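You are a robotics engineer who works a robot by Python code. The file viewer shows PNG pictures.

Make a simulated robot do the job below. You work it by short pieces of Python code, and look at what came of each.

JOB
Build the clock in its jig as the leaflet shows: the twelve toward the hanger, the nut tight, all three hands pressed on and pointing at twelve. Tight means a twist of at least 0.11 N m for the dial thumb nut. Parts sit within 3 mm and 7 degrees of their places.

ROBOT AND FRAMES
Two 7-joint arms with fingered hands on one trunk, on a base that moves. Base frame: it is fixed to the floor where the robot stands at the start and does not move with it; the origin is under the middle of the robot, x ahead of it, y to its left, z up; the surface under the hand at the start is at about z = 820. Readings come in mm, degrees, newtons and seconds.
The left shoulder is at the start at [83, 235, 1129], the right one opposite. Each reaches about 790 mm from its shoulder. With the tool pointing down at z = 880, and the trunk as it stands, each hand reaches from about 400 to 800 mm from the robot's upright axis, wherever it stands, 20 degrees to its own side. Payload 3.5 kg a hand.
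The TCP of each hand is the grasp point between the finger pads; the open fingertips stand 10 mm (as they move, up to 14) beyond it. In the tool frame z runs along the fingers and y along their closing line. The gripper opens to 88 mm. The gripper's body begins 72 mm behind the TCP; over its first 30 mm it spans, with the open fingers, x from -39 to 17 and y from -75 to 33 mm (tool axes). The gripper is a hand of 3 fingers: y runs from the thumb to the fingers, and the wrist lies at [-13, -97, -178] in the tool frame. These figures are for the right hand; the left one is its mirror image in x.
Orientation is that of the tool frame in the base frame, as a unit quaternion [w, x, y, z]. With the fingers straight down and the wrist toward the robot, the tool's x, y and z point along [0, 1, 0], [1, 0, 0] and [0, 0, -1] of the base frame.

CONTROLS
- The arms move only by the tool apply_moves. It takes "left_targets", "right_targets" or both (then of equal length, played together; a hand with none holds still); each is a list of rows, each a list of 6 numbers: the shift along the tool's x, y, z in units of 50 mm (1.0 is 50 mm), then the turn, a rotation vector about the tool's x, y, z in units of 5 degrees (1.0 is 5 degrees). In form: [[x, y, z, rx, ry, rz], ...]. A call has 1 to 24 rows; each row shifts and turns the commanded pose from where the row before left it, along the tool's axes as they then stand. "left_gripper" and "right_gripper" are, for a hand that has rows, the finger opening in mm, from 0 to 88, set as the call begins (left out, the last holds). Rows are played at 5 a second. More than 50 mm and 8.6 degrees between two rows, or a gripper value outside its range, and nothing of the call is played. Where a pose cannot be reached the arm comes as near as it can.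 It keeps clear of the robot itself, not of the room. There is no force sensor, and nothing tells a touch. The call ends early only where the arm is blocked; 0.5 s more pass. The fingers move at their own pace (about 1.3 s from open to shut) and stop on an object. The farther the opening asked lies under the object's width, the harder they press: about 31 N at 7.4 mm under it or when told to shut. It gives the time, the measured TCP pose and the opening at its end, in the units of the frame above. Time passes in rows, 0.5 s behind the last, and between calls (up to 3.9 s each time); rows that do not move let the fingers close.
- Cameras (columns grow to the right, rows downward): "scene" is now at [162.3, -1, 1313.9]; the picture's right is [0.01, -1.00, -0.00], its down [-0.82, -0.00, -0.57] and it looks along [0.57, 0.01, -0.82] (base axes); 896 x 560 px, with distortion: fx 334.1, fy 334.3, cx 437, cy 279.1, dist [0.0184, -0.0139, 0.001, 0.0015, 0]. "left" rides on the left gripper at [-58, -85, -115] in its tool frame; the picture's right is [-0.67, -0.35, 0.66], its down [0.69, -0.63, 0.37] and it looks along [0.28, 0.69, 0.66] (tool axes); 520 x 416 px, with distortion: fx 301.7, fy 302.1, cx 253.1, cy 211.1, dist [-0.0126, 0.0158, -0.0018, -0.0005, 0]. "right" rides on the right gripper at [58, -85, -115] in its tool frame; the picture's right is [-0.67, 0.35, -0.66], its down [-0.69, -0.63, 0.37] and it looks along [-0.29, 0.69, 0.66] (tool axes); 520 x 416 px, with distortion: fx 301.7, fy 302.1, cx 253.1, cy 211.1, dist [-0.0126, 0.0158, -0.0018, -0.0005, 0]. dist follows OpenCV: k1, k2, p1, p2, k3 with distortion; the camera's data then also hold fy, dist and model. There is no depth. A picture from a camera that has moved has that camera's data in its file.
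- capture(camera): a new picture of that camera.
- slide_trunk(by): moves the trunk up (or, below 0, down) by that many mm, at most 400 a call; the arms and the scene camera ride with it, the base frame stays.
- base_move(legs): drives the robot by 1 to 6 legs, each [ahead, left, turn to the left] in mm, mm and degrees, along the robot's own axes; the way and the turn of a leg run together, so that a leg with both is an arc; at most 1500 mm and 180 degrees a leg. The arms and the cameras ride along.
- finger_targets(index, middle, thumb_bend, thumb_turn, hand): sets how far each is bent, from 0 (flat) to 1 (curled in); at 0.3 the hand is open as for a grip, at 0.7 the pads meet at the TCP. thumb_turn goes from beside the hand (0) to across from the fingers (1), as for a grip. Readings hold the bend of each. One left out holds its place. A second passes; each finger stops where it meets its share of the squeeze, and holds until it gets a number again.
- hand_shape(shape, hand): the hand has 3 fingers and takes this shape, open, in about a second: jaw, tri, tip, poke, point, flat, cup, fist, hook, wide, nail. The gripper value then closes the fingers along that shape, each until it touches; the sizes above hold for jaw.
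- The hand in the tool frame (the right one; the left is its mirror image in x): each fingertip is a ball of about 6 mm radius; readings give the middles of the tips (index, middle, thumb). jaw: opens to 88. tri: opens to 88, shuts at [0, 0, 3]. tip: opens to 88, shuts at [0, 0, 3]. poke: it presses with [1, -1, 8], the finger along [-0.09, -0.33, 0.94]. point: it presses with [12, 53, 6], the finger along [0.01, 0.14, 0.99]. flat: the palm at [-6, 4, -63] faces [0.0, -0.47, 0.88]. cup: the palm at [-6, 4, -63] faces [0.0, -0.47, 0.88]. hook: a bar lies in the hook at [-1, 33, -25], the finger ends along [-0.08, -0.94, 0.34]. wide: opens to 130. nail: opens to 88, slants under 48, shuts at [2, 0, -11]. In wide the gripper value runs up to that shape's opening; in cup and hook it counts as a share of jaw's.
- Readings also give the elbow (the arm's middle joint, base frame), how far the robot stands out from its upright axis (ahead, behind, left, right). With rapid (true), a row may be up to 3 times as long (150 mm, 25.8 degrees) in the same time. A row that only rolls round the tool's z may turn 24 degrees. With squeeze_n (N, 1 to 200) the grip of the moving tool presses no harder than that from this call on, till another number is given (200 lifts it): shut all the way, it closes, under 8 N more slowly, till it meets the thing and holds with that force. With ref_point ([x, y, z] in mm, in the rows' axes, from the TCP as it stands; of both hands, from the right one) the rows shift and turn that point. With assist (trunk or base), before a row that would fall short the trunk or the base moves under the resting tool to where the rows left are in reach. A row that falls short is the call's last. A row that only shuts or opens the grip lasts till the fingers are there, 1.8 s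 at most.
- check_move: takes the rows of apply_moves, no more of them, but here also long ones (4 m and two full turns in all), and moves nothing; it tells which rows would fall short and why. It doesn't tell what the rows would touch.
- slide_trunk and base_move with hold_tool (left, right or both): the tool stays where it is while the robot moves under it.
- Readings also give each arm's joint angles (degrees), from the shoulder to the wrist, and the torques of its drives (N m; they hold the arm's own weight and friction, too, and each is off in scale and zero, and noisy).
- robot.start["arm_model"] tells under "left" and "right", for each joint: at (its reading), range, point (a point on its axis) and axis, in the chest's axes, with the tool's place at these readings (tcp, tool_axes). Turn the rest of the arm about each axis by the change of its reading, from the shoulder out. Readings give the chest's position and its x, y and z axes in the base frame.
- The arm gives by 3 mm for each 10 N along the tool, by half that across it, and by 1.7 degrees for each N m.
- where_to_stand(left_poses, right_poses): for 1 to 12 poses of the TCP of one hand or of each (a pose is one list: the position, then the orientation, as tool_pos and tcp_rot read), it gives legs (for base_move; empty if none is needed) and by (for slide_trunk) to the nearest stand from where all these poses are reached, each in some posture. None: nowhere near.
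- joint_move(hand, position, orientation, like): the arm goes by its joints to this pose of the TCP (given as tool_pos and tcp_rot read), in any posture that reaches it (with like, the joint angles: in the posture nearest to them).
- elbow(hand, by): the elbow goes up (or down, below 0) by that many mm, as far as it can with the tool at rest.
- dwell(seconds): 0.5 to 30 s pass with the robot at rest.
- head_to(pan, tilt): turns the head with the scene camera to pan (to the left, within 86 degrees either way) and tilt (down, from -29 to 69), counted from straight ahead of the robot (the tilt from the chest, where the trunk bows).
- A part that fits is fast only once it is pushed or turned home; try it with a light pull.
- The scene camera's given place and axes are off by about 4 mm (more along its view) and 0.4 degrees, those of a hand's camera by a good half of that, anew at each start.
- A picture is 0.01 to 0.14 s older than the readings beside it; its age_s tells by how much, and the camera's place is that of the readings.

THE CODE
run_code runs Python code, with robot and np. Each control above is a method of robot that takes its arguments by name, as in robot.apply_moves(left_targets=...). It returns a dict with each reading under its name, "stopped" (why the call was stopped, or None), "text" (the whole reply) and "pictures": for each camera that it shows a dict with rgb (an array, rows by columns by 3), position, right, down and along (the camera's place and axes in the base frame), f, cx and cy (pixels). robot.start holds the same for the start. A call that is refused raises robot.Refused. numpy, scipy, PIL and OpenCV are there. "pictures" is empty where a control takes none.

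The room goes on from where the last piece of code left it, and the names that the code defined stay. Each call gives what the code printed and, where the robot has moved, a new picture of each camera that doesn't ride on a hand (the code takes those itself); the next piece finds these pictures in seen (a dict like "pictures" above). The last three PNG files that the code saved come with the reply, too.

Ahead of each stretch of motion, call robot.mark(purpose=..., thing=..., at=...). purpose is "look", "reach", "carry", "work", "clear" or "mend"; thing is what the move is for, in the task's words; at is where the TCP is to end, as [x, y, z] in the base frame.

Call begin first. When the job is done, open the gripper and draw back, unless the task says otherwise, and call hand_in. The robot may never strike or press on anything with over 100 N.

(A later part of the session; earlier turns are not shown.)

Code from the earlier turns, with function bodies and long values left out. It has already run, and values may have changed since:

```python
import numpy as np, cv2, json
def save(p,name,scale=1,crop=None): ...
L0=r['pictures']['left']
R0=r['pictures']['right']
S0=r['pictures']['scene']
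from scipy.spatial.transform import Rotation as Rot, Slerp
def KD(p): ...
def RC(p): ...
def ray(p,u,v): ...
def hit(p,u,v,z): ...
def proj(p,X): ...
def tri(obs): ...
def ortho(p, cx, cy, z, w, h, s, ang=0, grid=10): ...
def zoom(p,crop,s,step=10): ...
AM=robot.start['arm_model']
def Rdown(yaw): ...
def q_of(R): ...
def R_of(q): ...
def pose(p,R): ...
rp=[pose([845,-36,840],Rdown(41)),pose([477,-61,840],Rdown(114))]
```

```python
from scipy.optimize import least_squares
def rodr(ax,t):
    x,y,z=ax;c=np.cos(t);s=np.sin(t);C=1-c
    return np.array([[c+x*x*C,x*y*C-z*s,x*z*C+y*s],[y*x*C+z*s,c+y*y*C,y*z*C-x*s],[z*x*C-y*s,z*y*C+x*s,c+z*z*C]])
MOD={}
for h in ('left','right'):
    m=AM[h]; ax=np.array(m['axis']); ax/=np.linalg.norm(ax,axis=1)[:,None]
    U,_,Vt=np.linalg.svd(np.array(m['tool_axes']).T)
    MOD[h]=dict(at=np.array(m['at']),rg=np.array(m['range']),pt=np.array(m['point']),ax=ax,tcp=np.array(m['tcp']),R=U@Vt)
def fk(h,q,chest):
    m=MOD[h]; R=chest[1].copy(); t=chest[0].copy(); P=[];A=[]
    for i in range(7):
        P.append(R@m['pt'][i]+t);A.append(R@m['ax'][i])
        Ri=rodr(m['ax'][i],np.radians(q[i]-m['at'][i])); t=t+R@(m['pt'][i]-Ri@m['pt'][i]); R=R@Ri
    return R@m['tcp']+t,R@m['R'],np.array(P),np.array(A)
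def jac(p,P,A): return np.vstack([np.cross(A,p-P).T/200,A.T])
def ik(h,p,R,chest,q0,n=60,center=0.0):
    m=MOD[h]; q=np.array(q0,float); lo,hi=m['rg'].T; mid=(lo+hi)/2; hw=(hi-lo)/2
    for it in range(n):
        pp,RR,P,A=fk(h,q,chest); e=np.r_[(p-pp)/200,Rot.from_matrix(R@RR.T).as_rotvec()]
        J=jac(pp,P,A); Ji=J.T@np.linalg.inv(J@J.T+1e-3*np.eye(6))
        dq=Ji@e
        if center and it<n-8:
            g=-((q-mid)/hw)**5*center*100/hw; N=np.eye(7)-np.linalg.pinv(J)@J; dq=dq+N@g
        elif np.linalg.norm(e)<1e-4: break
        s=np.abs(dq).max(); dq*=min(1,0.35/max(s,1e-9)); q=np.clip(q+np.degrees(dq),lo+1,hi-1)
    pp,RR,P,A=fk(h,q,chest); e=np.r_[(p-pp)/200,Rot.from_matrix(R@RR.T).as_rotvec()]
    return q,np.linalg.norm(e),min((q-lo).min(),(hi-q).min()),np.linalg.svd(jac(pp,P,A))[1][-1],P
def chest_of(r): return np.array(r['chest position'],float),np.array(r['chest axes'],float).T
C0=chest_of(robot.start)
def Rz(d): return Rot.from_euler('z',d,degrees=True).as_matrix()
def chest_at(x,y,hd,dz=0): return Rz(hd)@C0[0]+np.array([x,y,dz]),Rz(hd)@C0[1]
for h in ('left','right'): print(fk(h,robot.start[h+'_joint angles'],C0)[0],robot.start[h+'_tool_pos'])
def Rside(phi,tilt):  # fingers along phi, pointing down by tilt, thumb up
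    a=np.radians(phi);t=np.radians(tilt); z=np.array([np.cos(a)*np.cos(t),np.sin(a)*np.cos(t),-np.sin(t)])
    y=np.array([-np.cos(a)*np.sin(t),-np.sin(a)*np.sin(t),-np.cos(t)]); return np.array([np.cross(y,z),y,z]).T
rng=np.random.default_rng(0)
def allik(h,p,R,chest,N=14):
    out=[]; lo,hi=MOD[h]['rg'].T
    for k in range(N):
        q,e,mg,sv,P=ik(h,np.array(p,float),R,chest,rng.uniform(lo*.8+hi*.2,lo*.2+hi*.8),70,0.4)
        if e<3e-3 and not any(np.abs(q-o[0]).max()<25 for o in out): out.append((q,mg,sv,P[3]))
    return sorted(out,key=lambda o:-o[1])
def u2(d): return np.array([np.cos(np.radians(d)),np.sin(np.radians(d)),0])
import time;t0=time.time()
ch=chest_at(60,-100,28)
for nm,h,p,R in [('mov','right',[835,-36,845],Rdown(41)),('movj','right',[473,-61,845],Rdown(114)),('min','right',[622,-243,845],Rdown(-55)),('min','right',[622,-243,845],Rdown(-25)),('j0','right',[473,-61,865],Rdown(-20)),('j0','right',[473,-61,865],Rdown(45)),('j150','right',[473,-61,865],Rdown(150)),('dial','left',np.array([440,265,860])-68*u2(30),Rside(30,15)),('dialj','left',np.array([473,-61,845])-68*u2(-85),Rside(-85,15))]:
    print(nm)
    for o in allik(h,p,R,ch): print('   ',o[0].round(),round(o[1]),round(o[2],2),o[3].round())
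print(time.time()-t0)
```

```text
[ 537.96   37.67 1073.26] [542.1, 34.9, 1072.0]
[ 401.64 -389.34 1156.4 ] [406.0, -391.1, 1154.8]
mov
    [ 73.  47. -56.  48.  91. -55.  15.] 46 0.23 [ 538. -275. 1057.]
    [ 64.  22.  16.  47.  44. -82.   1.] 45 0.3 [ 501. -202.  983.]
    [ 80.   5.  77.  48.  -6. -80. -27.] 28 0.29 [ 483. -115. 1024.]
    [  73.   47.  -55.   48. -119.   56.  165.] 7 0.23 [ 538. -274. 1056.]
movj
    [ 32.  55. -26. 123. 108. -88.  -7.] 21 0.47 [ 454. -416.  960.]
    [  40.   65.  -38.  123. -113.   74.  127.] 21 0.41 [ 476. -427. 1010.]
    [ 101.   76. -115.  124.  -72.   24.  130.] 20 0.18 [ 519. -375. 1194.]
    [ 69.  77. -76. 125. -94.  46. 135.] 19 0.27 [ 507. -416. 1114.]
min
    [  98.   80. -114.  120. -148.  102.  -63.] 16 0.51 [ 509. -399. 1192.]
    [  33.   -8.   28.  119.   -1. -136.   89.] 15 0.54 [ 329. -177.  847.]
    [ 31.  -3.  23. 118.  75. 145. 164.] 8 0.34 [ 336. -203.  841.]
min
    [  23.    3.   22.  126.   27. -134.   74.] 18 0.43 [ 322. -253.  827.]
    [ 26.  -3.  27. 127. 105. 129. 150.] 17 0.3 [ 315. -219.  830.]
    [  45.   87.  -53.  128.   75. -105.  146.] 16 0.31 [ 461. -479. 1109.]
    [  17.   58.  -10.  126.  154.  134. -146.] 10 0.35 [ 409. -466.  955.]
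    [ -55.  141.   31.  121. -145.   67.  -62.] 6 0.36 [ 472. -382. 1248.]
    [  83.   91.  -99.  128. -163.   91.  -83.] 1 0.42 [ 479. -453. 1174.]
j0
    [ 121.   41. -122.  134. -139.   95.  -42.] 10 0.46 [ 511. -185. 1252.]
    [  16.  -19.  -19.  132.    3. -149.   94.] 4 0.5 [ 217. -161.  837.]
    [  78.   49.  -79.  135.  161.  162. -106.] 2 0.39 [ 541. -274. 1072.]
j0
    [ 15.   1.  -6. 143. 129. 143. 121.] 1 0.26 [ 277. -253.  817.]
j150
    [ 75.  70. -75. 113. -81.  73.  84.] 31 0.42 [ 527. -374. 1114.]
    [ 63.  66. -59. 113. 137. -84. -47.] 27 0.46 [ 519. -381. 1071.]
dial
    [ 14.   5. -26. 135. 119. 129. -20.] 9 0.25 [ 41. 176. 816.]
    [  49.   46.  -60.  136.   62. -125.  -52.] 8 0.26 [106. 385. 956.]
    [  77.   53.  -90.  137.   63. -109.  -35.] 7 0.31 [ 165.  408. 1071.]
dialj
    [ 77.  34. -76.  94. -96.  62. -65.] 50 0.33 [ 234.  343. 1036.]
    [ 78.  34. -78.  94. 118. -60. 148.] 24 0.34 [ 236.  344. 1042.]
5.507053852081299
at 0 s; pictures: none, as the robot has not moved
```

```python
def follow(h,poses,chest,q0):
    q=q0; res=[]
    for i,(p,R) in enumerate(poses):
        q,e,mg,sv,P=ik(h,np.array(p,float),R,chest,q,40 if i==0 else 18,0.4); res.append((q,e,mg,sv,P[3]))
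    return res
def summ(res): return (round(max(r[1] for r in res)*200,1),round(min(r[2] for r in res)),round(min(r[3] for r in res),2),round(min(r[4][2] for r in res)))
J0=np.array([473,-61,865.])
def lin(a,b,n): return [np.array(a,float)*(1-t)+np.array(b,float)*t for t in np.linspace(0,1,n)]
pathA=[(J0,Rdown(y)) for y in range(140,-1,-20)]
pathB=[(p,Rdown(y)) for p,y in zip(lin(J0,[622,-243,848],10),np.linspace(125,-48,10))]
pathC=[(p-68*u2(y),Rside(y,15)) for p,y in zip(lin([473,-61,845],[440,265,860],8),np.linspace(-82,33,8))]
qR=[40,55,-30,115,108,-88,0]; qL=[77,34,-76,94,-96,62,-65]; qL2=[78,34,-78,94,118,-60,148]
t0=time.time()
for st in [(0,0,0,0),(0,0,0,80),(-60,0,0,0),(-60,-60,0,0),(-60,-60,15,0),(-30,-120,20,0),(-60,-160,23,0),(-30,-200,23,0),(-80,-100,10,0),(-30,-120,20,80),(-60,-260,23,0),(-100,-100,20,0)]:
    ch=chest_at(*st)
    print(st,'A',summ(follow('right',pathA,ch,qR)),'B',summ(follow('right',pathB,ch,qR)),'C',summ(follow('left',pathC,ch,qL)),summ(follow('left',pathC,ch,qL2)))
print(time.time()-t0)
```

```text
(0, 0, 0, 0) A (np.float64(0.0), 21, np.float64(0.35), 1005) B (np.float64(0.0), 30, np.float64(0.4), 997) C (np.float64(133.9), 1, np.float64(0.25), 1024) (np.float64(232.8), 1, np.float64(0.19), 835)
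(0, 0, 0, 80) A (np.float64(0.0), 31, np.float64(0.38), 965) B (np.float64(0.0), 40, np.float64(0.39), 997) C (np.float64(186.7), 1, np.float64(0.22), 1032) (np.float64(231.4), 1, np.float64(0.28), 896)
(-60, 0, 0, 0) A (np.float64(0.0), 21, np.float64(0.29), 991) B (np.float64(0.0), 30, np.float64(0.35), 989) C (np.float64(81.8), 1, np.float64(0.24), 1047) (np.float64(271.1), 1, np.float64(0.22), 822)
(-60, -60, 0, 0) A (np.float64(0.0), 29, np.float64(0.24), 987) B (np.float64(0.0), 36, np.float64(0.32), 987) C (np.float64(96.6), 1, np.float64(0.23), 1047) (np.float64(236.9), 1, np.float64(0.19), 835)
(-60, -60, 15, 0) A (np.float64(0.0), 23, np.float64(0.35), 1001) B (np.float64(0.0), 33, np.float64(0.41), 995) C (np.float64(44.9), 1, np.float64(0.25), 1049) (np.float64(261.7), 1, np.float64(0.21), 839)
(-30, -120, 20, 0) A (np.float64(0.0), 24, np.float64(0.33), 1000) B (np.float64(0.0), 18, np.float64(0.39), 994) C (np.float64(42.3), 1, np.float64(0.24), 1047) (np.float64(214.2), 1, np.float64(0.25), 837)
(-60, -160, 23, 0) A (np.float64(0.0), 30, np.float64(0.35), 992) B (np.float64(0.0), 22, np.float64(0.4), 989) C (np.float64(14.3), 1, np.float64(0.24), 1051) (np.float64(216.5), 1, np.float64(0.24), 855)
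(-30, -200, 23, 0) A (np.float64(0.0), 27, np.float64(0.35), 989) B (np.float64(0.0), 9, np.float64(0.38), 987) C (np.float64(20.3), 1, np.float64(0.23), 1052) (np.float64(168.0), 1, np.float64(0.24), 827)
(-80, -100, 10, 0) A (np.float64(0.0), 29, np.float64(0.28), 985) B (np.float64(0.0), 37, np.float64(0.35), 985) C (np.float64(41.8), 1, np.float64(0.23), 1052) (np.float64(240.2), 1, np.float64(0.24), 829)
(-30, -120, 20, 80) A (np.float64(0.0), 31, np.float64(0.41), 944) B (np.float64(0.0), 39, np.float64(0.39), 962) C (np.float64(90.8), 1, np.float64(0.21), 1058) (np.float64(194.4), 1, np.float64(0.27), 898)
(-60, -260, 23, 0) A (np.float64(0.0), 37, np.float64(0.27), 983) B (np.float64(0.0), 25, np.float64(0.34), 984) C (np.float64(0.0), 5, np.float64(0.22), 1055) (np.float64(114.3), 1, np.float64(0.25), 870)
(-100, -100, 20, 0) A (np.float64(0.0), 25, np.float64(0.34), 993) B (np.float64(0.0), 35, np.float64(0.38), 989) C (np.float64(1.0), 1, np.float64(0.23), 1050) (np.float64(281.7), 1, np.float64(0.27), 856)
4.24931001663208
at 0 s; pictures: none, as the robot has not moved
```

```python
def summ(res): return '(e%.0f m%d s%.2f z%d)'%(max(r[1] for r in res)*200,min(r[2] for r in res),min(r[3] for r in res),min(r[4][2] for r in res))
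for st in [(0,0,0,0),(-60,-60,15,0)]:
    ch=chest_at(*st); print(st)
    for r_ in follow('left',pathC,ch,qL): print('  ',r_[0].round(),round(r_[1]*200,1),round(r_[2]),r_[4].round())
    for phi in (25,45,65):
        print(' phi',phi)
        for o in allik('left',np.array([440,265,860])-68*u2(phi),Rside(phi,15),ch,20): print('     ',o[0].round(),round(o[1]),round(o[2],2),o[3].round())
    for phi in (-90,-67,-45):
        print(' phi',phi)
        for o in allik('left',np.array([473,-61,845])-68*u2(phi),Rside(phi,15),ch,20): print('     ',o[0].round(),round(o[1]),round(o[2],2),o[3].round())
```

```text
(0, 0, 0, 0)
   [  73.   53.  -79.  110. -110.   45.  -25.] 0.0 34 [ 325.  406. 1062.]
   [  66.   61.  -76.  125. -138.   49.    8.] 0.0 19 [ 291.  444. 1055.]
   [  53.   63.  -67.  136. -161.   65.   25.] 0.0 3 [ 254.  465. 1024.]
   [  61.   66.  -80.  143. -163.   79.   51.] 81.0 1 [ 267.  465. 1053.]
   [ 105.   51. -127.  143. -163.   88.  104.] 133.9 1 [ 355.  358. 1185.]
   [ 129.   16. -146.  143. -163.   81.  158.] 71.2 1 [ 353.  161. 1258.]
   [ 124.   27. -142.  143. -163.   86.  150.] 31.2 1 [ 366.  222. 1245.]
   [ 114.   41. -130.  141. -163.   98.  137.] 1.1 1 [ 369.  301. 1213.]
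 phi 25
 phi 45
      [ 10. -10. -23. 132.  76. 142. -13.] 12 0.33 [ 84. 175. 821.]
      [  10.  -10.  -23.  132.    7. -142.  -82.] 12 0.49 [ 85. 176. 820.]
      [ 111.   40. -122.  134. -153.  102.  136.] 10 0.49 [ 373.  297. 1199.]
      [ 100.   45. -111.  134.   95. -117.   21.] 10 0.4 [ 368.  336. 1155.]
 phi 65
      [ 109.   37. -116.  118. -138.  105.  137.] 26 0.55 [ 378.  282. 1188.]
      [ 102.   39. -109.  118.  110. -115.   26.] 26 0.53 [ 378.  302. 1162.]
      [  20.  -19.  -16.  116.    1. -150.  -62.] 4 0.55 [130. 130. 841.]
      [ 20. -19. -16. 116.  58. 150.  -6.] 4 0.43 [130. 130. 841.]
 phi -90
      [  63.   48.  -63.  102. -109.   62.  -50.] 42 0.34 [ 312.  398. 1014.]
      [  92.   52. -102.  103.  121.  -30.  147.] 25 0.22 [ 352.  376. 1131.]
      [ 67.  50. -68. 103. 106. -57. 162.] 10 0.32 [ 319.  400. 1030.]
      [ 119.   36. -141.  102. -129.  -20.   52.] 6 0.26 [ 369.  272. 1230.]
 phi -67
      [  94.   52. -106.  120.   51.  -32. -123.] 24 0.25 [ 353.  373. 1138.]
      [  66.   52.  -74.  120. -141.   55.    7.] 23 0.31 [ 313.  408. 1031.]
      [ 121.   34. -139.  119.  150.   23.  131.] 8 0.35 [ 367.  261. 1241.]
 phi -45
      [  53.   38.  -64.  127.   54.  -88. -107.] 17 0.36 [291. 366. 947.]
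      [ 81.  44. -92. 128.  48. -71. -86.] 16 0.37 [ 355.  354. 1067.]
(-60, -60, 15, 0)
   [ 80.  33. -77.  77. -89.  58. -65.] 0.0 56 [ 216.  329. 1049.]
   [  78.   45.  -81.   97. -103.   45.  -30.] 0.0 47 [ 184.  382. 1066.]
   [  76.   53.  -82.  111. -129.   44.    8.] 0.0 33 [ 157.  412. 1073.]
   [  70.   56.  -78.  121. -152.   57.   30.] 0.0 12 [ 133.  427. 1057.]
   [  73.   57.  -83.  127. -163.   70.   51.] 19.2 1 [ 135.  428. 1068.]
   [  93.   54. -105.  129. -163.   76.   82.] 44.9 1 [ 177.  400. 1141.]
   [ 107.   46. -119.  126. -163.   79.  104.] 19.6 1 [ 206.  357. 1188.]
   [ 108.   44. -118.  121. -159.   85.  110.] 0.0 5 [ 213.  345. 1191.]
 phi 25
      [  31.   25.  -31.  124.   50. -130.  -80.] 20 0.31 [ 52. 320. 864.]
      [  71.   55.  -79.  126.   64. -105.  -45.] 18 0.36 [ 140.  422. 1057.]
 phi 45
      [  91.   42.  -96.  113.   83. -110.  -16.] 31 0.44 [ 213.  354. 1114.]
      [  31.   -0.  -23.  111.   27. -139.  -77.] 23 0.48 [ 74. 194. 842.]
      [ 31.  -2. -23. 111. 100. 138.  -4.] 21 0.29 [ 73. 188. 841.]
      [ 111.   36. -119.  113. -148.   87.  117.] 16 0.47 [ 234.  302. 1198.]
 phi 65
      [  97.   31.  -99.   95.  100. -113.   -3.] 48 0.51 [ 243.  295. 1126.]
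      [ 111.   26. -116.   95. -133.   93.  118.] 31 0.47 [ 251.  256. 1185.]
      [  40.  -10.  -19.   93.   20. -146.  -57.] 13 0.53 [118. 147. 870.]
      [ 40. -10. -19.  93.  83. 146.   6.] 13 0.33 [118. 147. 870.]
 phi -90
      [ 78.  28. -70.  67. -91.  71. -83.] 51 0.3 [ 222.  306. 1035.]
      [ 74.  26. -62.  66. 122. -77. 140.] 32 0.33 [ 217.  303. 1016.]
      [ 113.   18. -140.   66. -144.  -49.   82.] 7 0.29 [ 258.  222. 1177.]
 phi -67
      [  77.   38.  -77.   93. -109.   49.  -28.] 51 0.27 [ 202.  351. 1046.]
      [ 103.   35. -113.   93.  -67.   17.  -30.] 34 0.17 [ 236.  311. 1159.]
      [ 109.   32. -122.   93.  -36.   11.  -52.] 25 0.27 [ 242.  289. 1183.]
 phi -45
      [  73.   35.  -76.  107.   64.  -60. -129.] 37 0.35 [ 198.  343. 1022.]
      [  97.   35. -103.  107.   55.  -39. -110.] 37 0.28 [ 234.  318. 1129.]
      [  83.   36.  -87.  107. -146.   51.   31.] 18 0.31 [ 215.  339. 1067.]
at 0 s; pictures: none, as the robot has not moved
```

```python
pathC=[(p-68*u2(y),Rside(y,15)) for p,y in zip(lin([440,265,860],[473,-61,845],8),np.linspace(58,-57,8))]
pathM=[(np.array([835,-36,845.]),Rdown(41))]
qL=[97,31,-99,95,100,-113,-3]
for st in [(51,-120,38,0),(51,-120,38,120),(20,-100,38,0),(20,-100,38,120),(60,-160,38,0),(60,-160,38,120),(70,-180,30,0),(70,-180,30,100),(90,-220,30,0),(90,-220,30,100),(110,-260,35,0),(110,-260,35,100),(-60,-60,15,0),(-60,-160,23,0),(-40,-140,20,0),(-20,-180,23,0)]:
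    ch=chest_at(*st)
    print(st,'a=%d'%(np.dot(st[:2],u2(23.2)[:2])),'M',summ(follow('right',pathM,ch,[64,22,16,47,44,-82,1])),'A',summ(follow('right',pathA,ch,qR)),'B',summ(follow('right',pathB,ch,qR)),'C',summ(follow('left',pathC,ch,qL)))
```

```text
(51, -120, 38, 0) a=0 M (e0 m53 s0.38 z958) A (e45 m1 s0.19 z967) B (e22 m1 s0.23 z1012) C (e0 m15 s0.14 z1062)
(51, -120, 38, 120) a=0 M (e0 m34 s0.21 z1070) A (e0 m10 s0.35 z934) B (e0 m16 s0.33 z936) C (e0 m23 s0.30 z1082)
(20, -100, 38, 0) a=-21 M (e0 m42 s0.27 z989) A (e21 m1 s0.21 z980) B (e0 m5 s0.26 z1019) C (e0 m1 s0.17 z1060)
(20, -100, 38, 120) a=-21 M (e8 m17 s0.07 z1112) A (e0 m12 s0.35 z937) B (e0 m21 s0.33 z944) C (e0 m20 s0.27 z1081)
(60, -160, 38, 0) a=-7 M (e0 m50 s0.37 z962) A (e56 m1 s0.20 z965) B (e50 m1 s0.23 z1000) C (e0 m12 s0.19 z1063)
(60, -160, 38, 120) a=-7 M (e0 m31 s0.19 z1078) A (e0 m14 s0.37 z932) B (e0 m17 s0.36 z935) C (e0 m22 s0.32 z1088)
(70, -180, 30, 0) a=-6 M (e0 m37 s0.24 z1003) A (e36 m1 s0.26 z983) B (e52 m1 s0.25 z988) C (e0 m4 s0.18 z1069)
(70, -180, 30, 100) a=-6 M (e10 m22 s0.11 z1092) A (e0 m18 s0.37 z917) B (e0 m19 s0.38 z919) C (e0 m18 s0.32 z1091)
(90, -220, 30, 0) a=-3 M (e0 m37 s0.24 z1004) A (e35 m1 s0.30 z986) B (e59 m1 s0.26 z983) C (e0 m2 s0.21 z1073)
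(90, -220, 30, 100) a=-3 M (e13 m24 s0.13 z1088) A (e0 m18 s0.39 z922) B (e0 m17 s0.38 z918) C (e0 m16 s0.31 z1100)
(110, -260, 35, 0) a=-1 M (e0 m41 s0.33 z979) A (e39 m1 s0.29 z984) B (e64 m1 s0.24 z980) C (e0 m5 s0.17 z1077)
(110, -260, 35, 100) a=-1 M (e0 m27 s0.16 z1078) A (e0 m15 s0.39 z924) B (e0 m14 s0.38 z916) C (e0 m19 s0.31 z1107)
(-60, -60, 15, 0) a=-78 M (e114 m4 s0.03 z1092) A (e0 m23 s0.35 z1000) B (e0 m32 s0.41 z994) C (e0 m20 s0.17 z1066)
(-60, -160, 23, 0) a=-118 M (e112 m4 s0.03 z1092) A (e0 m29 s0.35 z991) B (e0 m21 s0.40 z989) C (e40 m1 s0.21 z1023)
(-40, -140, 20, 0) a=-91 M (e99 m4 s0.03 z1091) A (e0 m28 s0.34 z994) B (e0 m19 s0.39 z990) C (e3 m1 s0.17 z1067)
(-20, -180, 23, 0) a=-89 M (e84 m4 s0.03 z1091) A (e0 m22 s0.34 z992) B (e0 m7 s0.37 z988) C (e33 m1 s0.22 z1069)
at 0 s; pictures: none, as the robot has not moved
```

```python
for st in [(-60,-60,15,0),(-60,-60,15,50),(-80,-40,15,0),(-80,-40,15,50),(-60,-20,15,0),(-60,-20,15,50),(-40,-40,20,50),(-60,-60,25,50),(-40,-20,25,50),(-80,-20,10,0),(-100,-20,20,0),(-20,-20,20,80)]:
    ch=chest_at(*st)
    print(st,'A',summ(follow('right',pathA,ch,qR)),'B',summ(follow('right',pathB,ch,qR)),'C',summ(follow('left',pathC,ch,qL)))
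ch=chest_at(-60,-30,18,0)
for r_ in follow('left',pathC,ch,qL): print('  ',r_[0].round(),round(r_[1]*200,1),round(r_[2]),round(r_[3],2),r_[4].round())
for r_ in follow('right',pathA,ch,qR): print('  ',r_[0].round(),round(r_[1]*200,1),round(r_[2]),round(r_[3],2),r_[4].round())
save(zoom(L0,(50,270,200,416),7),'a.png')
```

```text
(-60, -60, 15, 0) A (e0 m23 s0.35 z1000) B (e0 m32 s0.41 z994) C (e0 m20 s0.17 z1066)
(-60, -60, 15, 50) A (e0 m29 s0.37 z973) B (e0 m38 s0.40 z989) C (e0 m26 s0.17 z1079)
(-80, -40, 15, 0) A (e0 m21 s0.36 z1001) B (e0 m30 s0.40 z994) C (e0 m17 s0.18 z1064)
(-80, -40, 15, 50) A (e0 m28 s0.35 z980) B (e0 m36 s0.39 z1000) C (e0 m27 s0.12 z1077)
(-60, -20, 15, 0) A (e0 m19 s0.35 z1008) B (e0 m29 s0.39 z1000) C (e0 m23 s0.20 z1064)
(-60, -20, 15, 50) A (e0 m26 s0.36 z982) B (e0 m35 s0.39 z995) C (e0 m29 s0.18 z1078)
(-40, -40, 20, 50) A (e0 m20 s0.32 z970) B (e0 m36 s0.37 z983) C (e0 m28 s0.17 z1076)
(-60, -60, 25, 50) A (e0 m22 s0.33 z973) B (e0 m37 s0.37 z984) C (e0 m1 s0.15 z1072)
(-40, -20, 25, 50) A (e0 m15 s0.30 z971) B (e0 m32 s0.35 z990) C (e0 m26 s0.12 z1072)
(-80, -20, 10, 0) A (e0 m20 s0.33 z996) B (e0 m29 s0.38 z991) C (e0 m23 s0.20 z1065)
(-100, -20, 20, 0) A (e0 m18 s0.36 z1008) B (e0 m27 s0.39 z999) C (e0 m4 s0.24 z1059)
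(-20, -20, 20, 80) A (e0 m18 s0.35 z950) B (e0 m34 s0.36 z971) C (e0 m30 s0.23 z1081)
   [  98.   25.  -98.   96.   96. -112.   -6.] 0.0 48 0.51 [ 234.  315. 1123.]
   [  97.   26.  -98.  106.   87. -110.  -14.] 0.0 38 0.48 [ 232.  321. 1116.]
   [  93.   28.  -96.  113.   76. -106.  -26.] 0.0 31 0.43 [ 226.  334. 1101.]
   [ 88.  31. -93. 117.  65. -99. -43.] 0.0 27 0.41 [ 215.  352. 1082.]
   [ 84.  33. -90. 118.  57. -87. -65.] 0.0 26 0.4 [ 202.  369. 1066.]
   [ 83.  35. -88. 115.  54. -70. -89.] 0.0 29 0.4 [ 196.  378. 1063.]
   [  86.   34.  -91.  108.   59.  -52. -114.] 0.0 36 0.33 [ 204.  371. 1079.]
   [  96.   29. -100.   95.   78.  -31. -149.] 0.0 23 0.18 [ 225.  338. 1116.]
   [  62.   51.  -44.   80.  144. -113.  -48.] 0.0 20 0.4 [ 361. -324. 1028.]
   [ 56.  54. -38.  89. 132. -98. -36.] 0.0 32 0.42 [ 344. -354. 1016.]
   [ 50.  58. -35.  98. 119. -84. -20.] 0.0 45 0.44 [ 328. -380. 1011.]
   [ 47.  62. -36. 107. 103. -73.   1.] 0.0 37 0.41 [ 316. -400. 1016.]
   [ 46.  64. -38. 114.  85. -70.  31.] 0.0 30 0.39 [ 312. -410. 1022.]
   [ 47.  63. -41. 120.  71. -79.  63.] 0.0 24 0.4 [ 315. -404. 1019.]
   [ 50.  60. -45. 122.  67. -97.  93.] 0.0 22 0.37 [ 325. -385. 1014.]
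   [  56.   56.  -51.  122.   73. -117.  124.] 0.0 22 0.34 [ 342. -358. 1016.]
at 0 s; pictures: a.png
```

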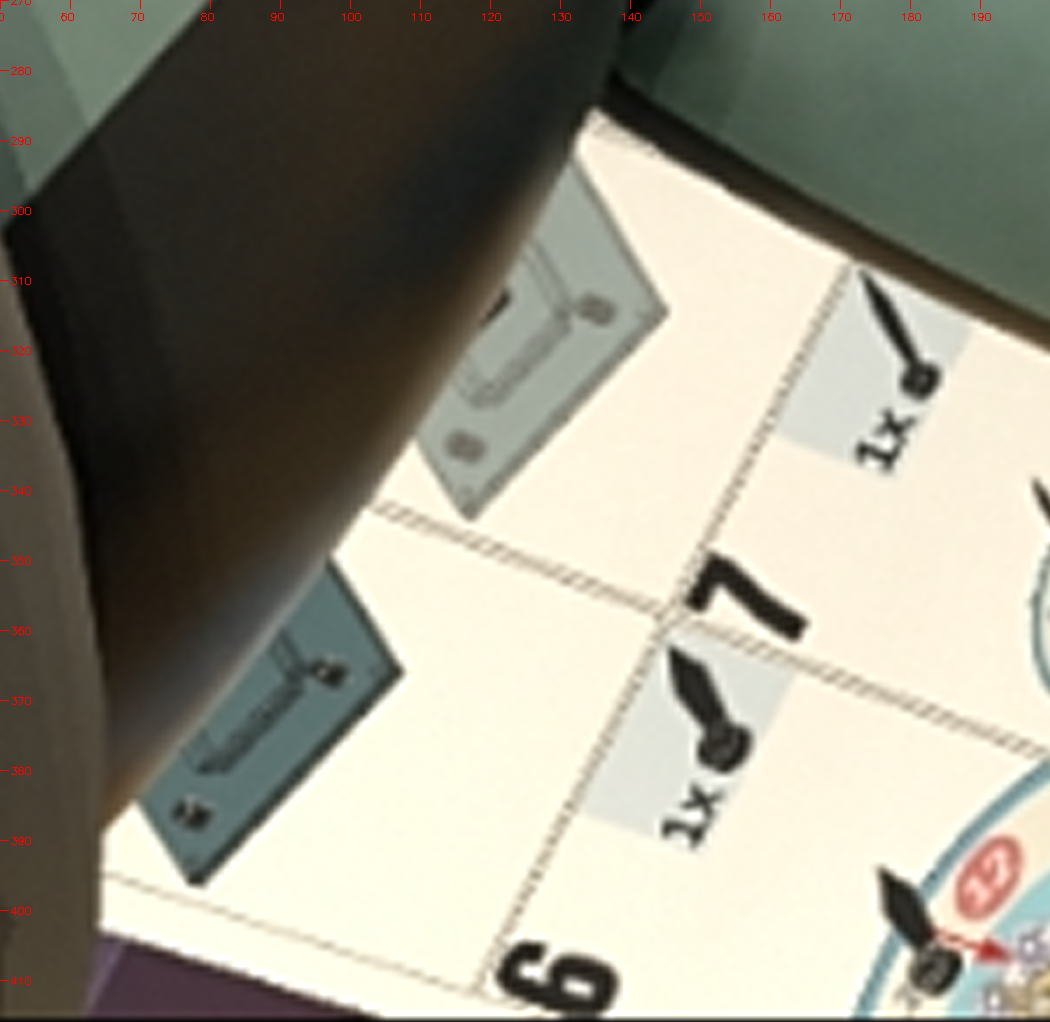

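```python
def leaf(x):
    a,l,hd,lean,W,H=x; BR=np.array([a,l,826.]); up=u2(hd)*np.sin(np.radians(lean))+np.array([0,0,np.cos(np.radians(lean))]); lf=u2(hd+90)
    return BR,BR+lf*W,BR+up*H,BR+lf*W+up*H
def f(x):
    BR,BL,TR,TL=leaf(x); return np.r_[proj(S0,BR)-[441,189],proj(S0,BL)-[237,251],proj(S0,TL)-[140,65.5],proj(L0,BR)-[339,187],proj(L0,TR)-[147,76]]
s=least_squares(f,[745,-5,23,25,430,300]); print(s.x,s.fun); LF=leaf(s.x); print(LF)
def draw_arm(im,cam,h,q,ch):
    p,R,P,A=fk(h,q,ch)
    for a,b,rad in [(P[1],P[3],48),(P[3],P[5],42),(P[5],p+R@[0,-20,-80],42),(p+R@[0,-20,-80],p,25)]:
        for X in lin(a,b,14):
            d=(X-cam['position'])@np.array(cam['along'])
            if d>60:
                uv=proj(cam,X); cv2.circle(im,(int(uv[0]),int(uv[1])),int(rad*cam['f']/d),(255,0,0),1)
im=np.array(S0['rgb']).copy()
q,e,mg,sv,P=ik('left',np.array([490,150,940.]),Rside(45,15),C0,[55,35,-55,110,60,-120,-50],60,0.0); print(q,e,mg,sv,P[3],P[5])
draw_arm(im,S0,'left',q,C0); save(im,'a.png')
```

```text
[739.26  -4.91  24.32  31.6  426.55 303.1 ] [ 0.16  0.51 -1.78  0.16  1.81  2.07 -0.33  0.21 -2.16 -1.51]
(array([739.26,  -4.91, 826.  ]), array([563.59, 383.79, 826.  ]), array([ 883.98,   60.5 , 1084.17]), array([ 708.31,  449.19, 1084.17]))
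[  81.96   38.03  -69.23  112.81  123.8  -163.     20.54] 9.469946125911624e-05 1.0 0.38862106190196655 [ 367.66  323.27 1073.61] [ 395.38   37.31 1079.68]
at 0 s; pictures: a.png
```

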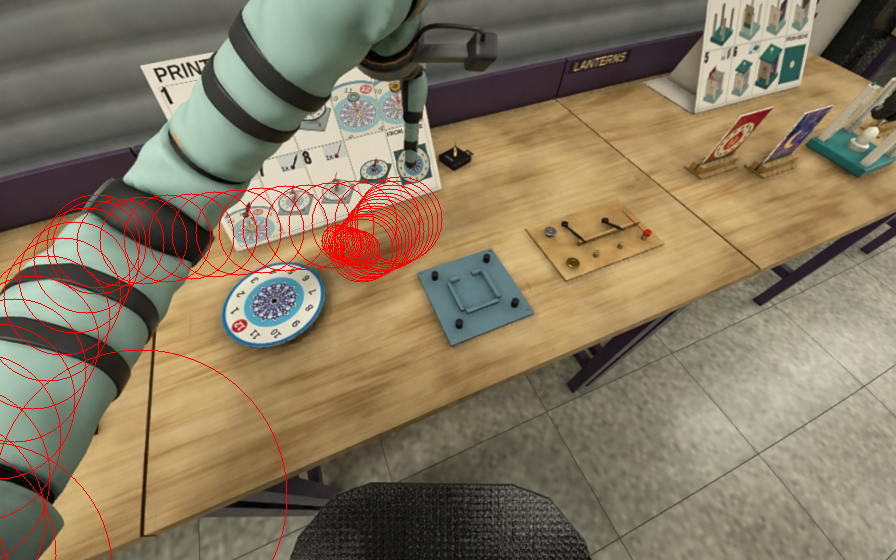

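```python
pL=np.array([480,200,955.]); RL=Rside(20,18)
q,e,mg,sv,P=ik('left',pL,RL,C0,[90,35,-90,115,90,-115,-10],60,0.4); print(q,e,mg,sv,P[3],P[5])
q0=np.array(robot.start['left_joint angles'])
for t in np.linspace(0,1,6): 
    p_,R_,P_,_=fk('left',q0*(1-t)+q*t,C0); print(p_,P_[3],P_[5])
im=np.array(S0['rgb']).copy(); draw_arm(im,S0,'left',q,C0); save(im,'a.png')
qLw=q
```

```text
[  97.07   63.67  -87.98  133.07   90.28 -106.54  -31.53] 7.897519864144024e-08 10.933517868141934 0.37990646975161363 [ 321.95  415.45 1179.46] [ 353.7   140.5  1102.19]
[ 537.96   37.67 1073.26] [ 379.44  271.42 1077.9 ] [ 441.06   50.52 1251.06]
[ 523.95   62.57 1055.99] [ 377.59  300.45 1100.19] [ 418.01   46.41 1228.27]
[ 515.96   95.36 1035.47] [ 371.04  329.71 1122.06] [ 400.52   53.89 1197.09]
[ 509.96  131.46 1012.95] [ 359.63  358.91 1142.95] [ 386.21   73.48 1162.9 ]
[500.17 167.15 986.66] [ 343.26  387.66 1162.3 ] [ 371.71  103.52 1130.22]
[480. 200. 955.] [ 321.95  415.45 1179.46] [ 353.7   140.5  1102.19]
at 0 s; pictures: a.png
```

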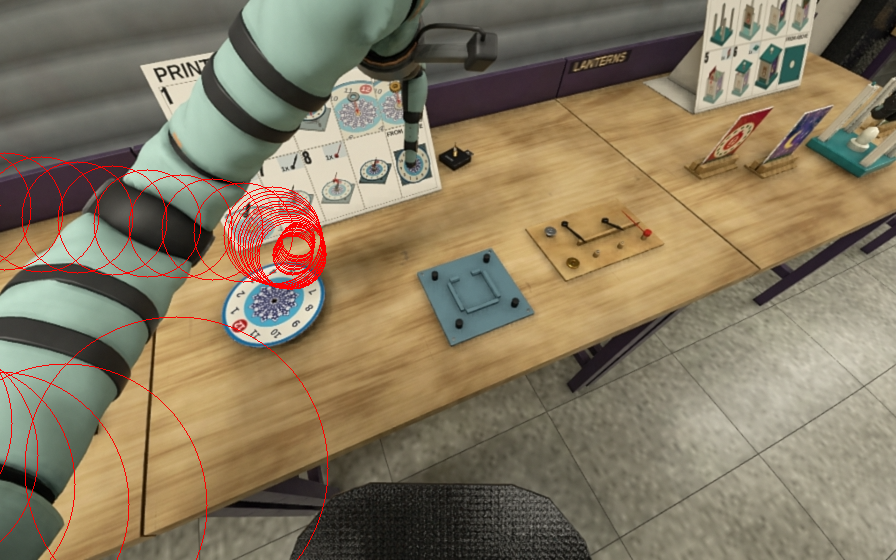

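```python
pL=np.array([500,170,950.]); RL=Rside(22,18)
q,e,mg,sv,P=ik('left',pL,RL,C0,[85,50,-80,125,90,-115,-30],60,0.1); print(q,e,mg,sv,P[3],P[5])
PIC={}; LOG=[]
def snap(tag,cams=('left','right','scene')):
    out={}
    for c in cams:
        p=robot.capture(camera=c)['pictures'][c]; p=dict(p); p['cam']=c; p['state']=ST; out[c]=p; PIC[tag+'_'+c[0]]=p
    return out
def upd(r,show=True):
    global ST
    ST={k:v for k,v in r.items() if k not in('pictures','text')}; LOG.append(ST)
    if show:
        print('t',r['t'],'stopped',r['stopped'])
        for h in ('left','right'):
            print(' ',h,r[h+'_tool_pos'],r[h+'_tcp_rot'],'w',r[h+'_gripper_width'],'q',r[h+'_joint angles'])
    return r
upd(robot.start,False)
for c,p in (('left',L0),('right',R0),('scene',S0)):
    p['cam']=c;p['state']=ST;PIC['0_'+c[0]]=p
robot.mark(purpose='reach',thing='dial',at=pL.tolist())
r=upd(robot.joint_move(hand='left',position=pL.tolist(),orientation=q_of(RL),like=q.tolist())); print(r['text'])
s=snap('1'); save(s['left'],'l.png',2); save(zoom(s['scene'],(130,10,450,260),3.6,0),'a.png')
```

```text
[  95.09   55.66  -84.59  125.43   93.02 -111.55  -28.73] 1.6245270923270819e-06 18.566769694183492 0.40750488716971234 [ 345.17  384.66 1160.89] [ 375.85  106.13 1097.19]
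t 3.4 stopped None
  left [499.8, 168.5, 949.5] [-0.487, 0.672, -0.452, 0.327] w 87.5 q [96.7, 56.2, -85.6, 126.3, 93.8, -111.1, -28.0]
  right [405.8, -391.0, 1154.8] [-0.001, 0.707, 0.707, -0.001] w 87.8 q [45.9, 139.7, -24.8, 117.2, 142.6, -60.4, 33.4]
t: 3.4
left_tool_pos: [499.8, 168.5, 949.5]
left_tcp_rot: [-0.487, 0.672, -0.452, 0.327]
left_gripper_width: 87.5
left_shape: jaw
left_bend: [0.3, 0.3, 0.3, 0.97]
left_fingertips: [[-4.7, 49.0, 2.1], [9.1, 50.2, 2.7], [0.6, -50.3, 1.0]]
left_joint angles: [96.7, 56.2, -85.6, 126.3, 93.8, -111.1, -28.0]
left_joint torques: [9.23, 3.09, 3.15, -0.41, -0.44, -0.1, -0.18]
left_elbow: [343.6, 383.1, 1164.9]
right_tool_pos: [405.8, -391.0, 1154.8]
right_tcp_rot: [-0.001, 0.707, 0.707, -0.001]
right_gripper_width: 87.8
right_shape: jaw
right_bend: [0.3, 0.3, 0.3, 0.97]
right_fingertips: [[4.3, 48.9, 2.6], [-9.7, 50.0, 3.2], [0.1, -50.1, 1.6]]
right_joint angles: [45.9, 139.7, -24.8, 117.2, 142.6, -60.4, 33.4]
right_joint torques: [2.82, 7.23, 4.05, -4.06, -0.04, 0.24, 0.07]
right_elbow: [20.7, -453.3, 1325.3]
trunk travel left (down, up): [-200.0, 255.0]
robot x, y, heading: [-3.5, -3.1, 0.1]
stands out: [524.0, 230.0, 451.0, 524.0]
chest position: [24.7, -0.6, 1120.4]
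chest axes: [[0.9844, 0.0001, -0.1761], [0.0, 1.0, 0.0008], [0.1761, -0.0007, 0.9844]]
head pan, tilt: [0.4, 45.2]
at 3 s; pictures: scene, l.png, a.png
```

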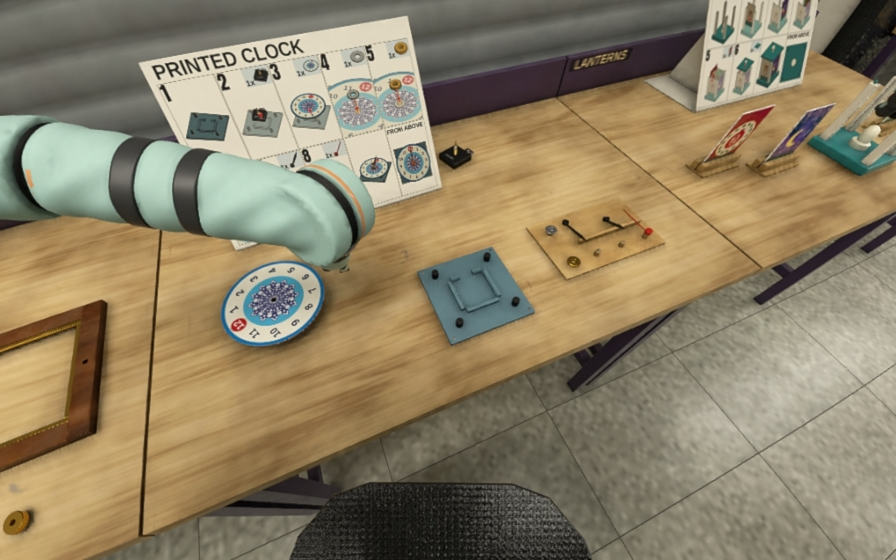

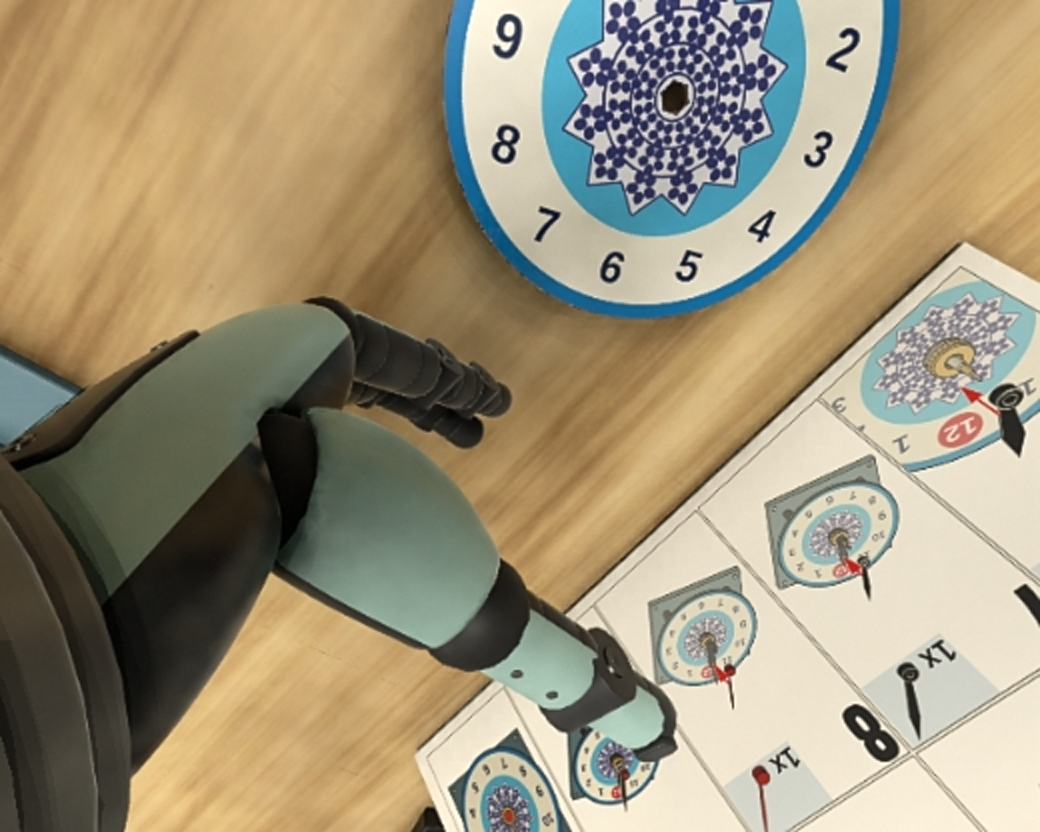

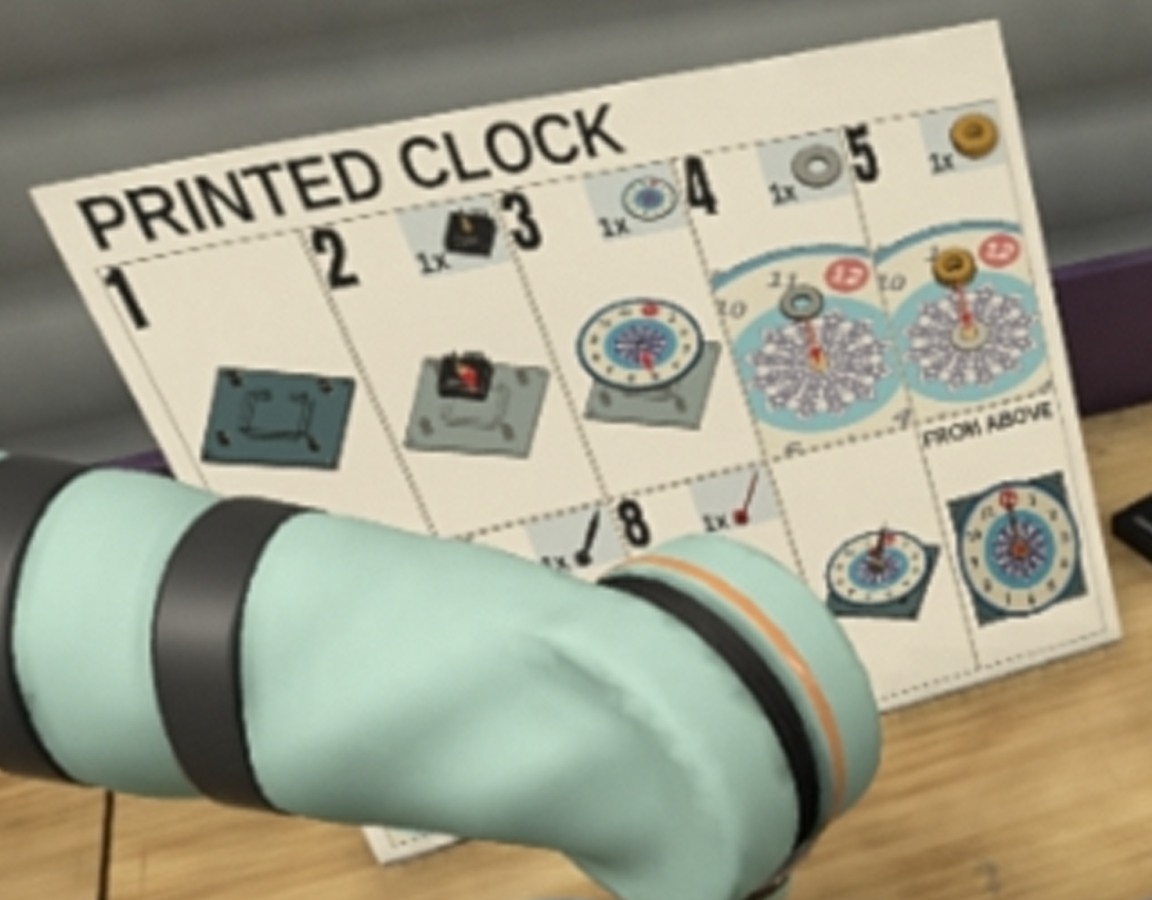

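```python
S1=PIC['1_s'];L1=PIC['1_l']
print({k:S1[k] for k in ('position','right','down','along')})
save(zoom(L1,(215,0,460,170),4.6),'a.png'); save(zoom(S1,(205,245,345,365),8),'b.png')
X,e=tri([(S0,273.6,300.3),(L1,337.5,48)]);print(X,e)
for nm,a,b in [('9',(295.5,323),(254,18)),('8',(308.8,307.5),(252.5,72)),('6',(305.2,277.7),(305.5,133.5)),('3',(254,279.7),(409,75)),('2',(240,293.7),(421.5,25))]:
    print(nm,tri([(S0,*a),(L1,*b)]))
```

```text
{'position': array([ 163.2,   -0.5, 1311.3]), 'right': array([ 0.01, -1.  , -0.  ]), 'down': array([-0.82, -0.  , -0.57]), 'along': array([ 0.57,  0.01, -0.82])}
[441.2  266.6  850.51] [0.24, 0.24]
9 (array([403.14, 223.88, 844.99]), [0.54, 0.54])
8 (array([430.79, 209.66, 844.9 ]), [0.9, 0.9])
6 (array([485.73, 227.11, 849.35]), [1.37, 1.37])
3 (array([477.72, 306.77, 856.17]), [0.37, 0.37])
2 (array([452.64, 322.81, 852.03]), [0.92, 0.92])
at 3 s; pictures: a.png, b.png
```

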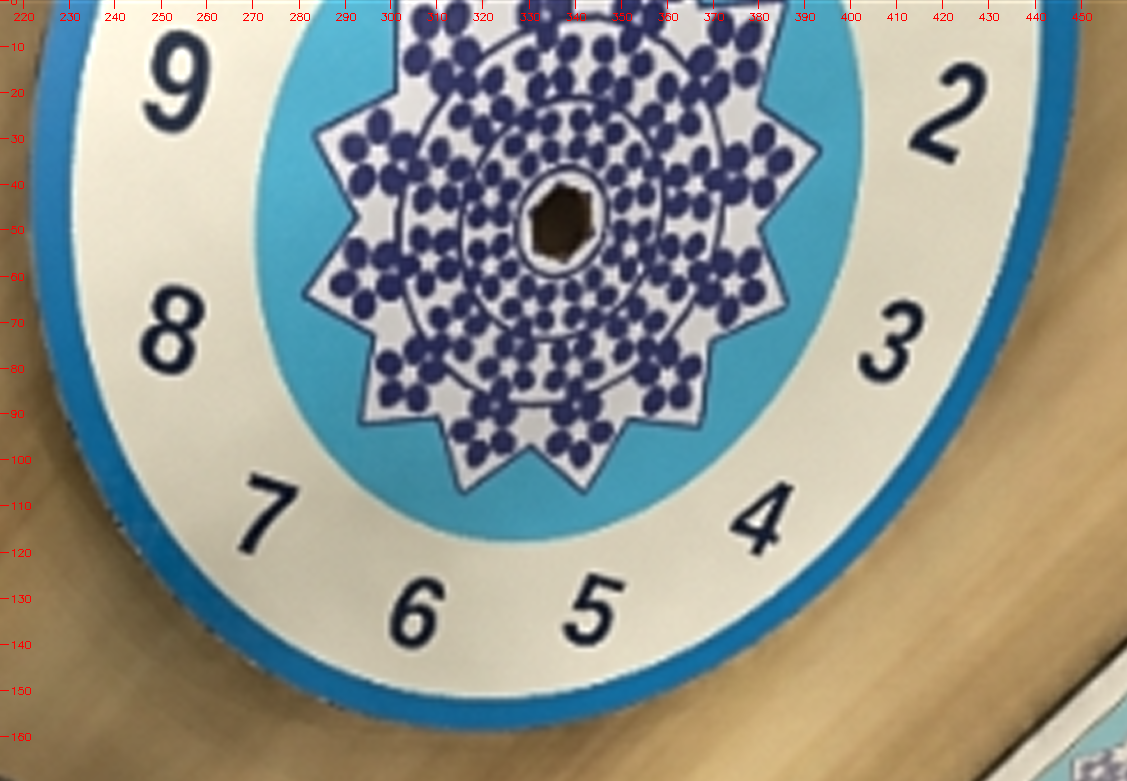

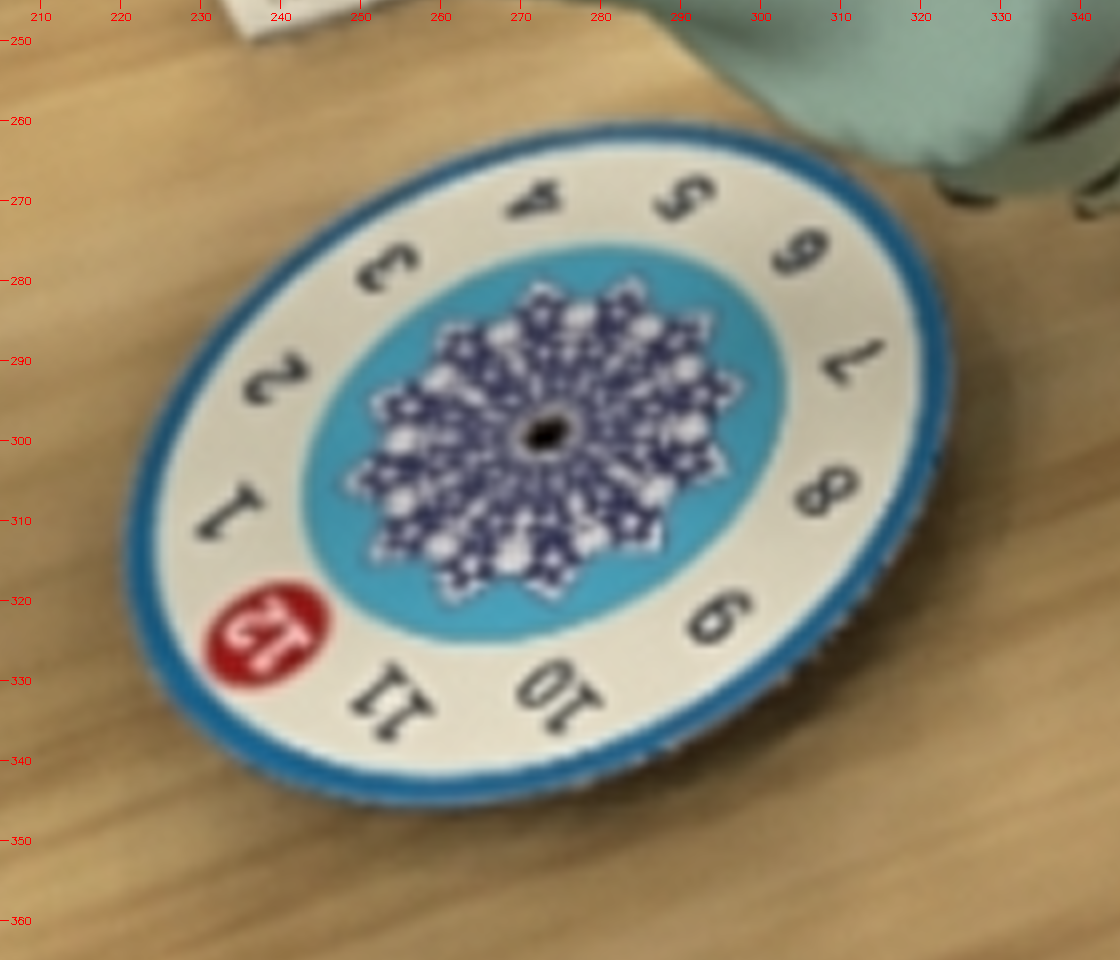

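```python
def leg_to(x,y,hd):
    x0,y0,h0=ST['robot x, y, heading']; D=(Rz(-h0)@np.array([x-x0,y-y0,0]))[:2]; th=np.radians(hd-h0)
    V=np.eye(2) if abs(th)<1e-6 else np.array([[np.sin(th),-(1-np.cos(th))],[1-np.cos(th),np.sin(th)]])/th
    v=np.linalg.solve(V,D); return [float(v[0]),float(v[1]),float(hd-h0)]
lg=leg_to(20,-85,38); print(lg)
robot.mark(purpose='reach',thing='movement',at=[835,-36,845])
r=upd(robot.base_move(legs=[lg])); print(r['robot x, y, heading'],r['chest position'],r['chest axes'])
s=snap('2'); save(s['left'],'l.png',2); save(s['right'],'r.png',2)
```

```text
[-4.602041957138952, -86.65616368168446, 37.9]
t 5.7 stopped None
  left [313.3, 359.6, 949.8] [-0.566, 0.782, -0.21, 0.152] w 87.5 q [96.7, 56.2, -85.6, 126.3, 93.8, -111.1, -28.0]
  right [582.2, -140.6, 1154.6] [-0.001, 0.44, 0.898, 0.0] w 87.8 q [45.9, 139.7, -24.8, 117.2, 142.6, -60.4, 33.4]
[17.3, -80.3, 37.8] [43.9, -65.5, 1119.3] [[0.7777, 0.6034, -0.1761], [-0.613, 0.7901, 0.0003], [0.1393, 0.1077, 0.9844]]
at 6 s; pictures: scene, l.png, r.png
```

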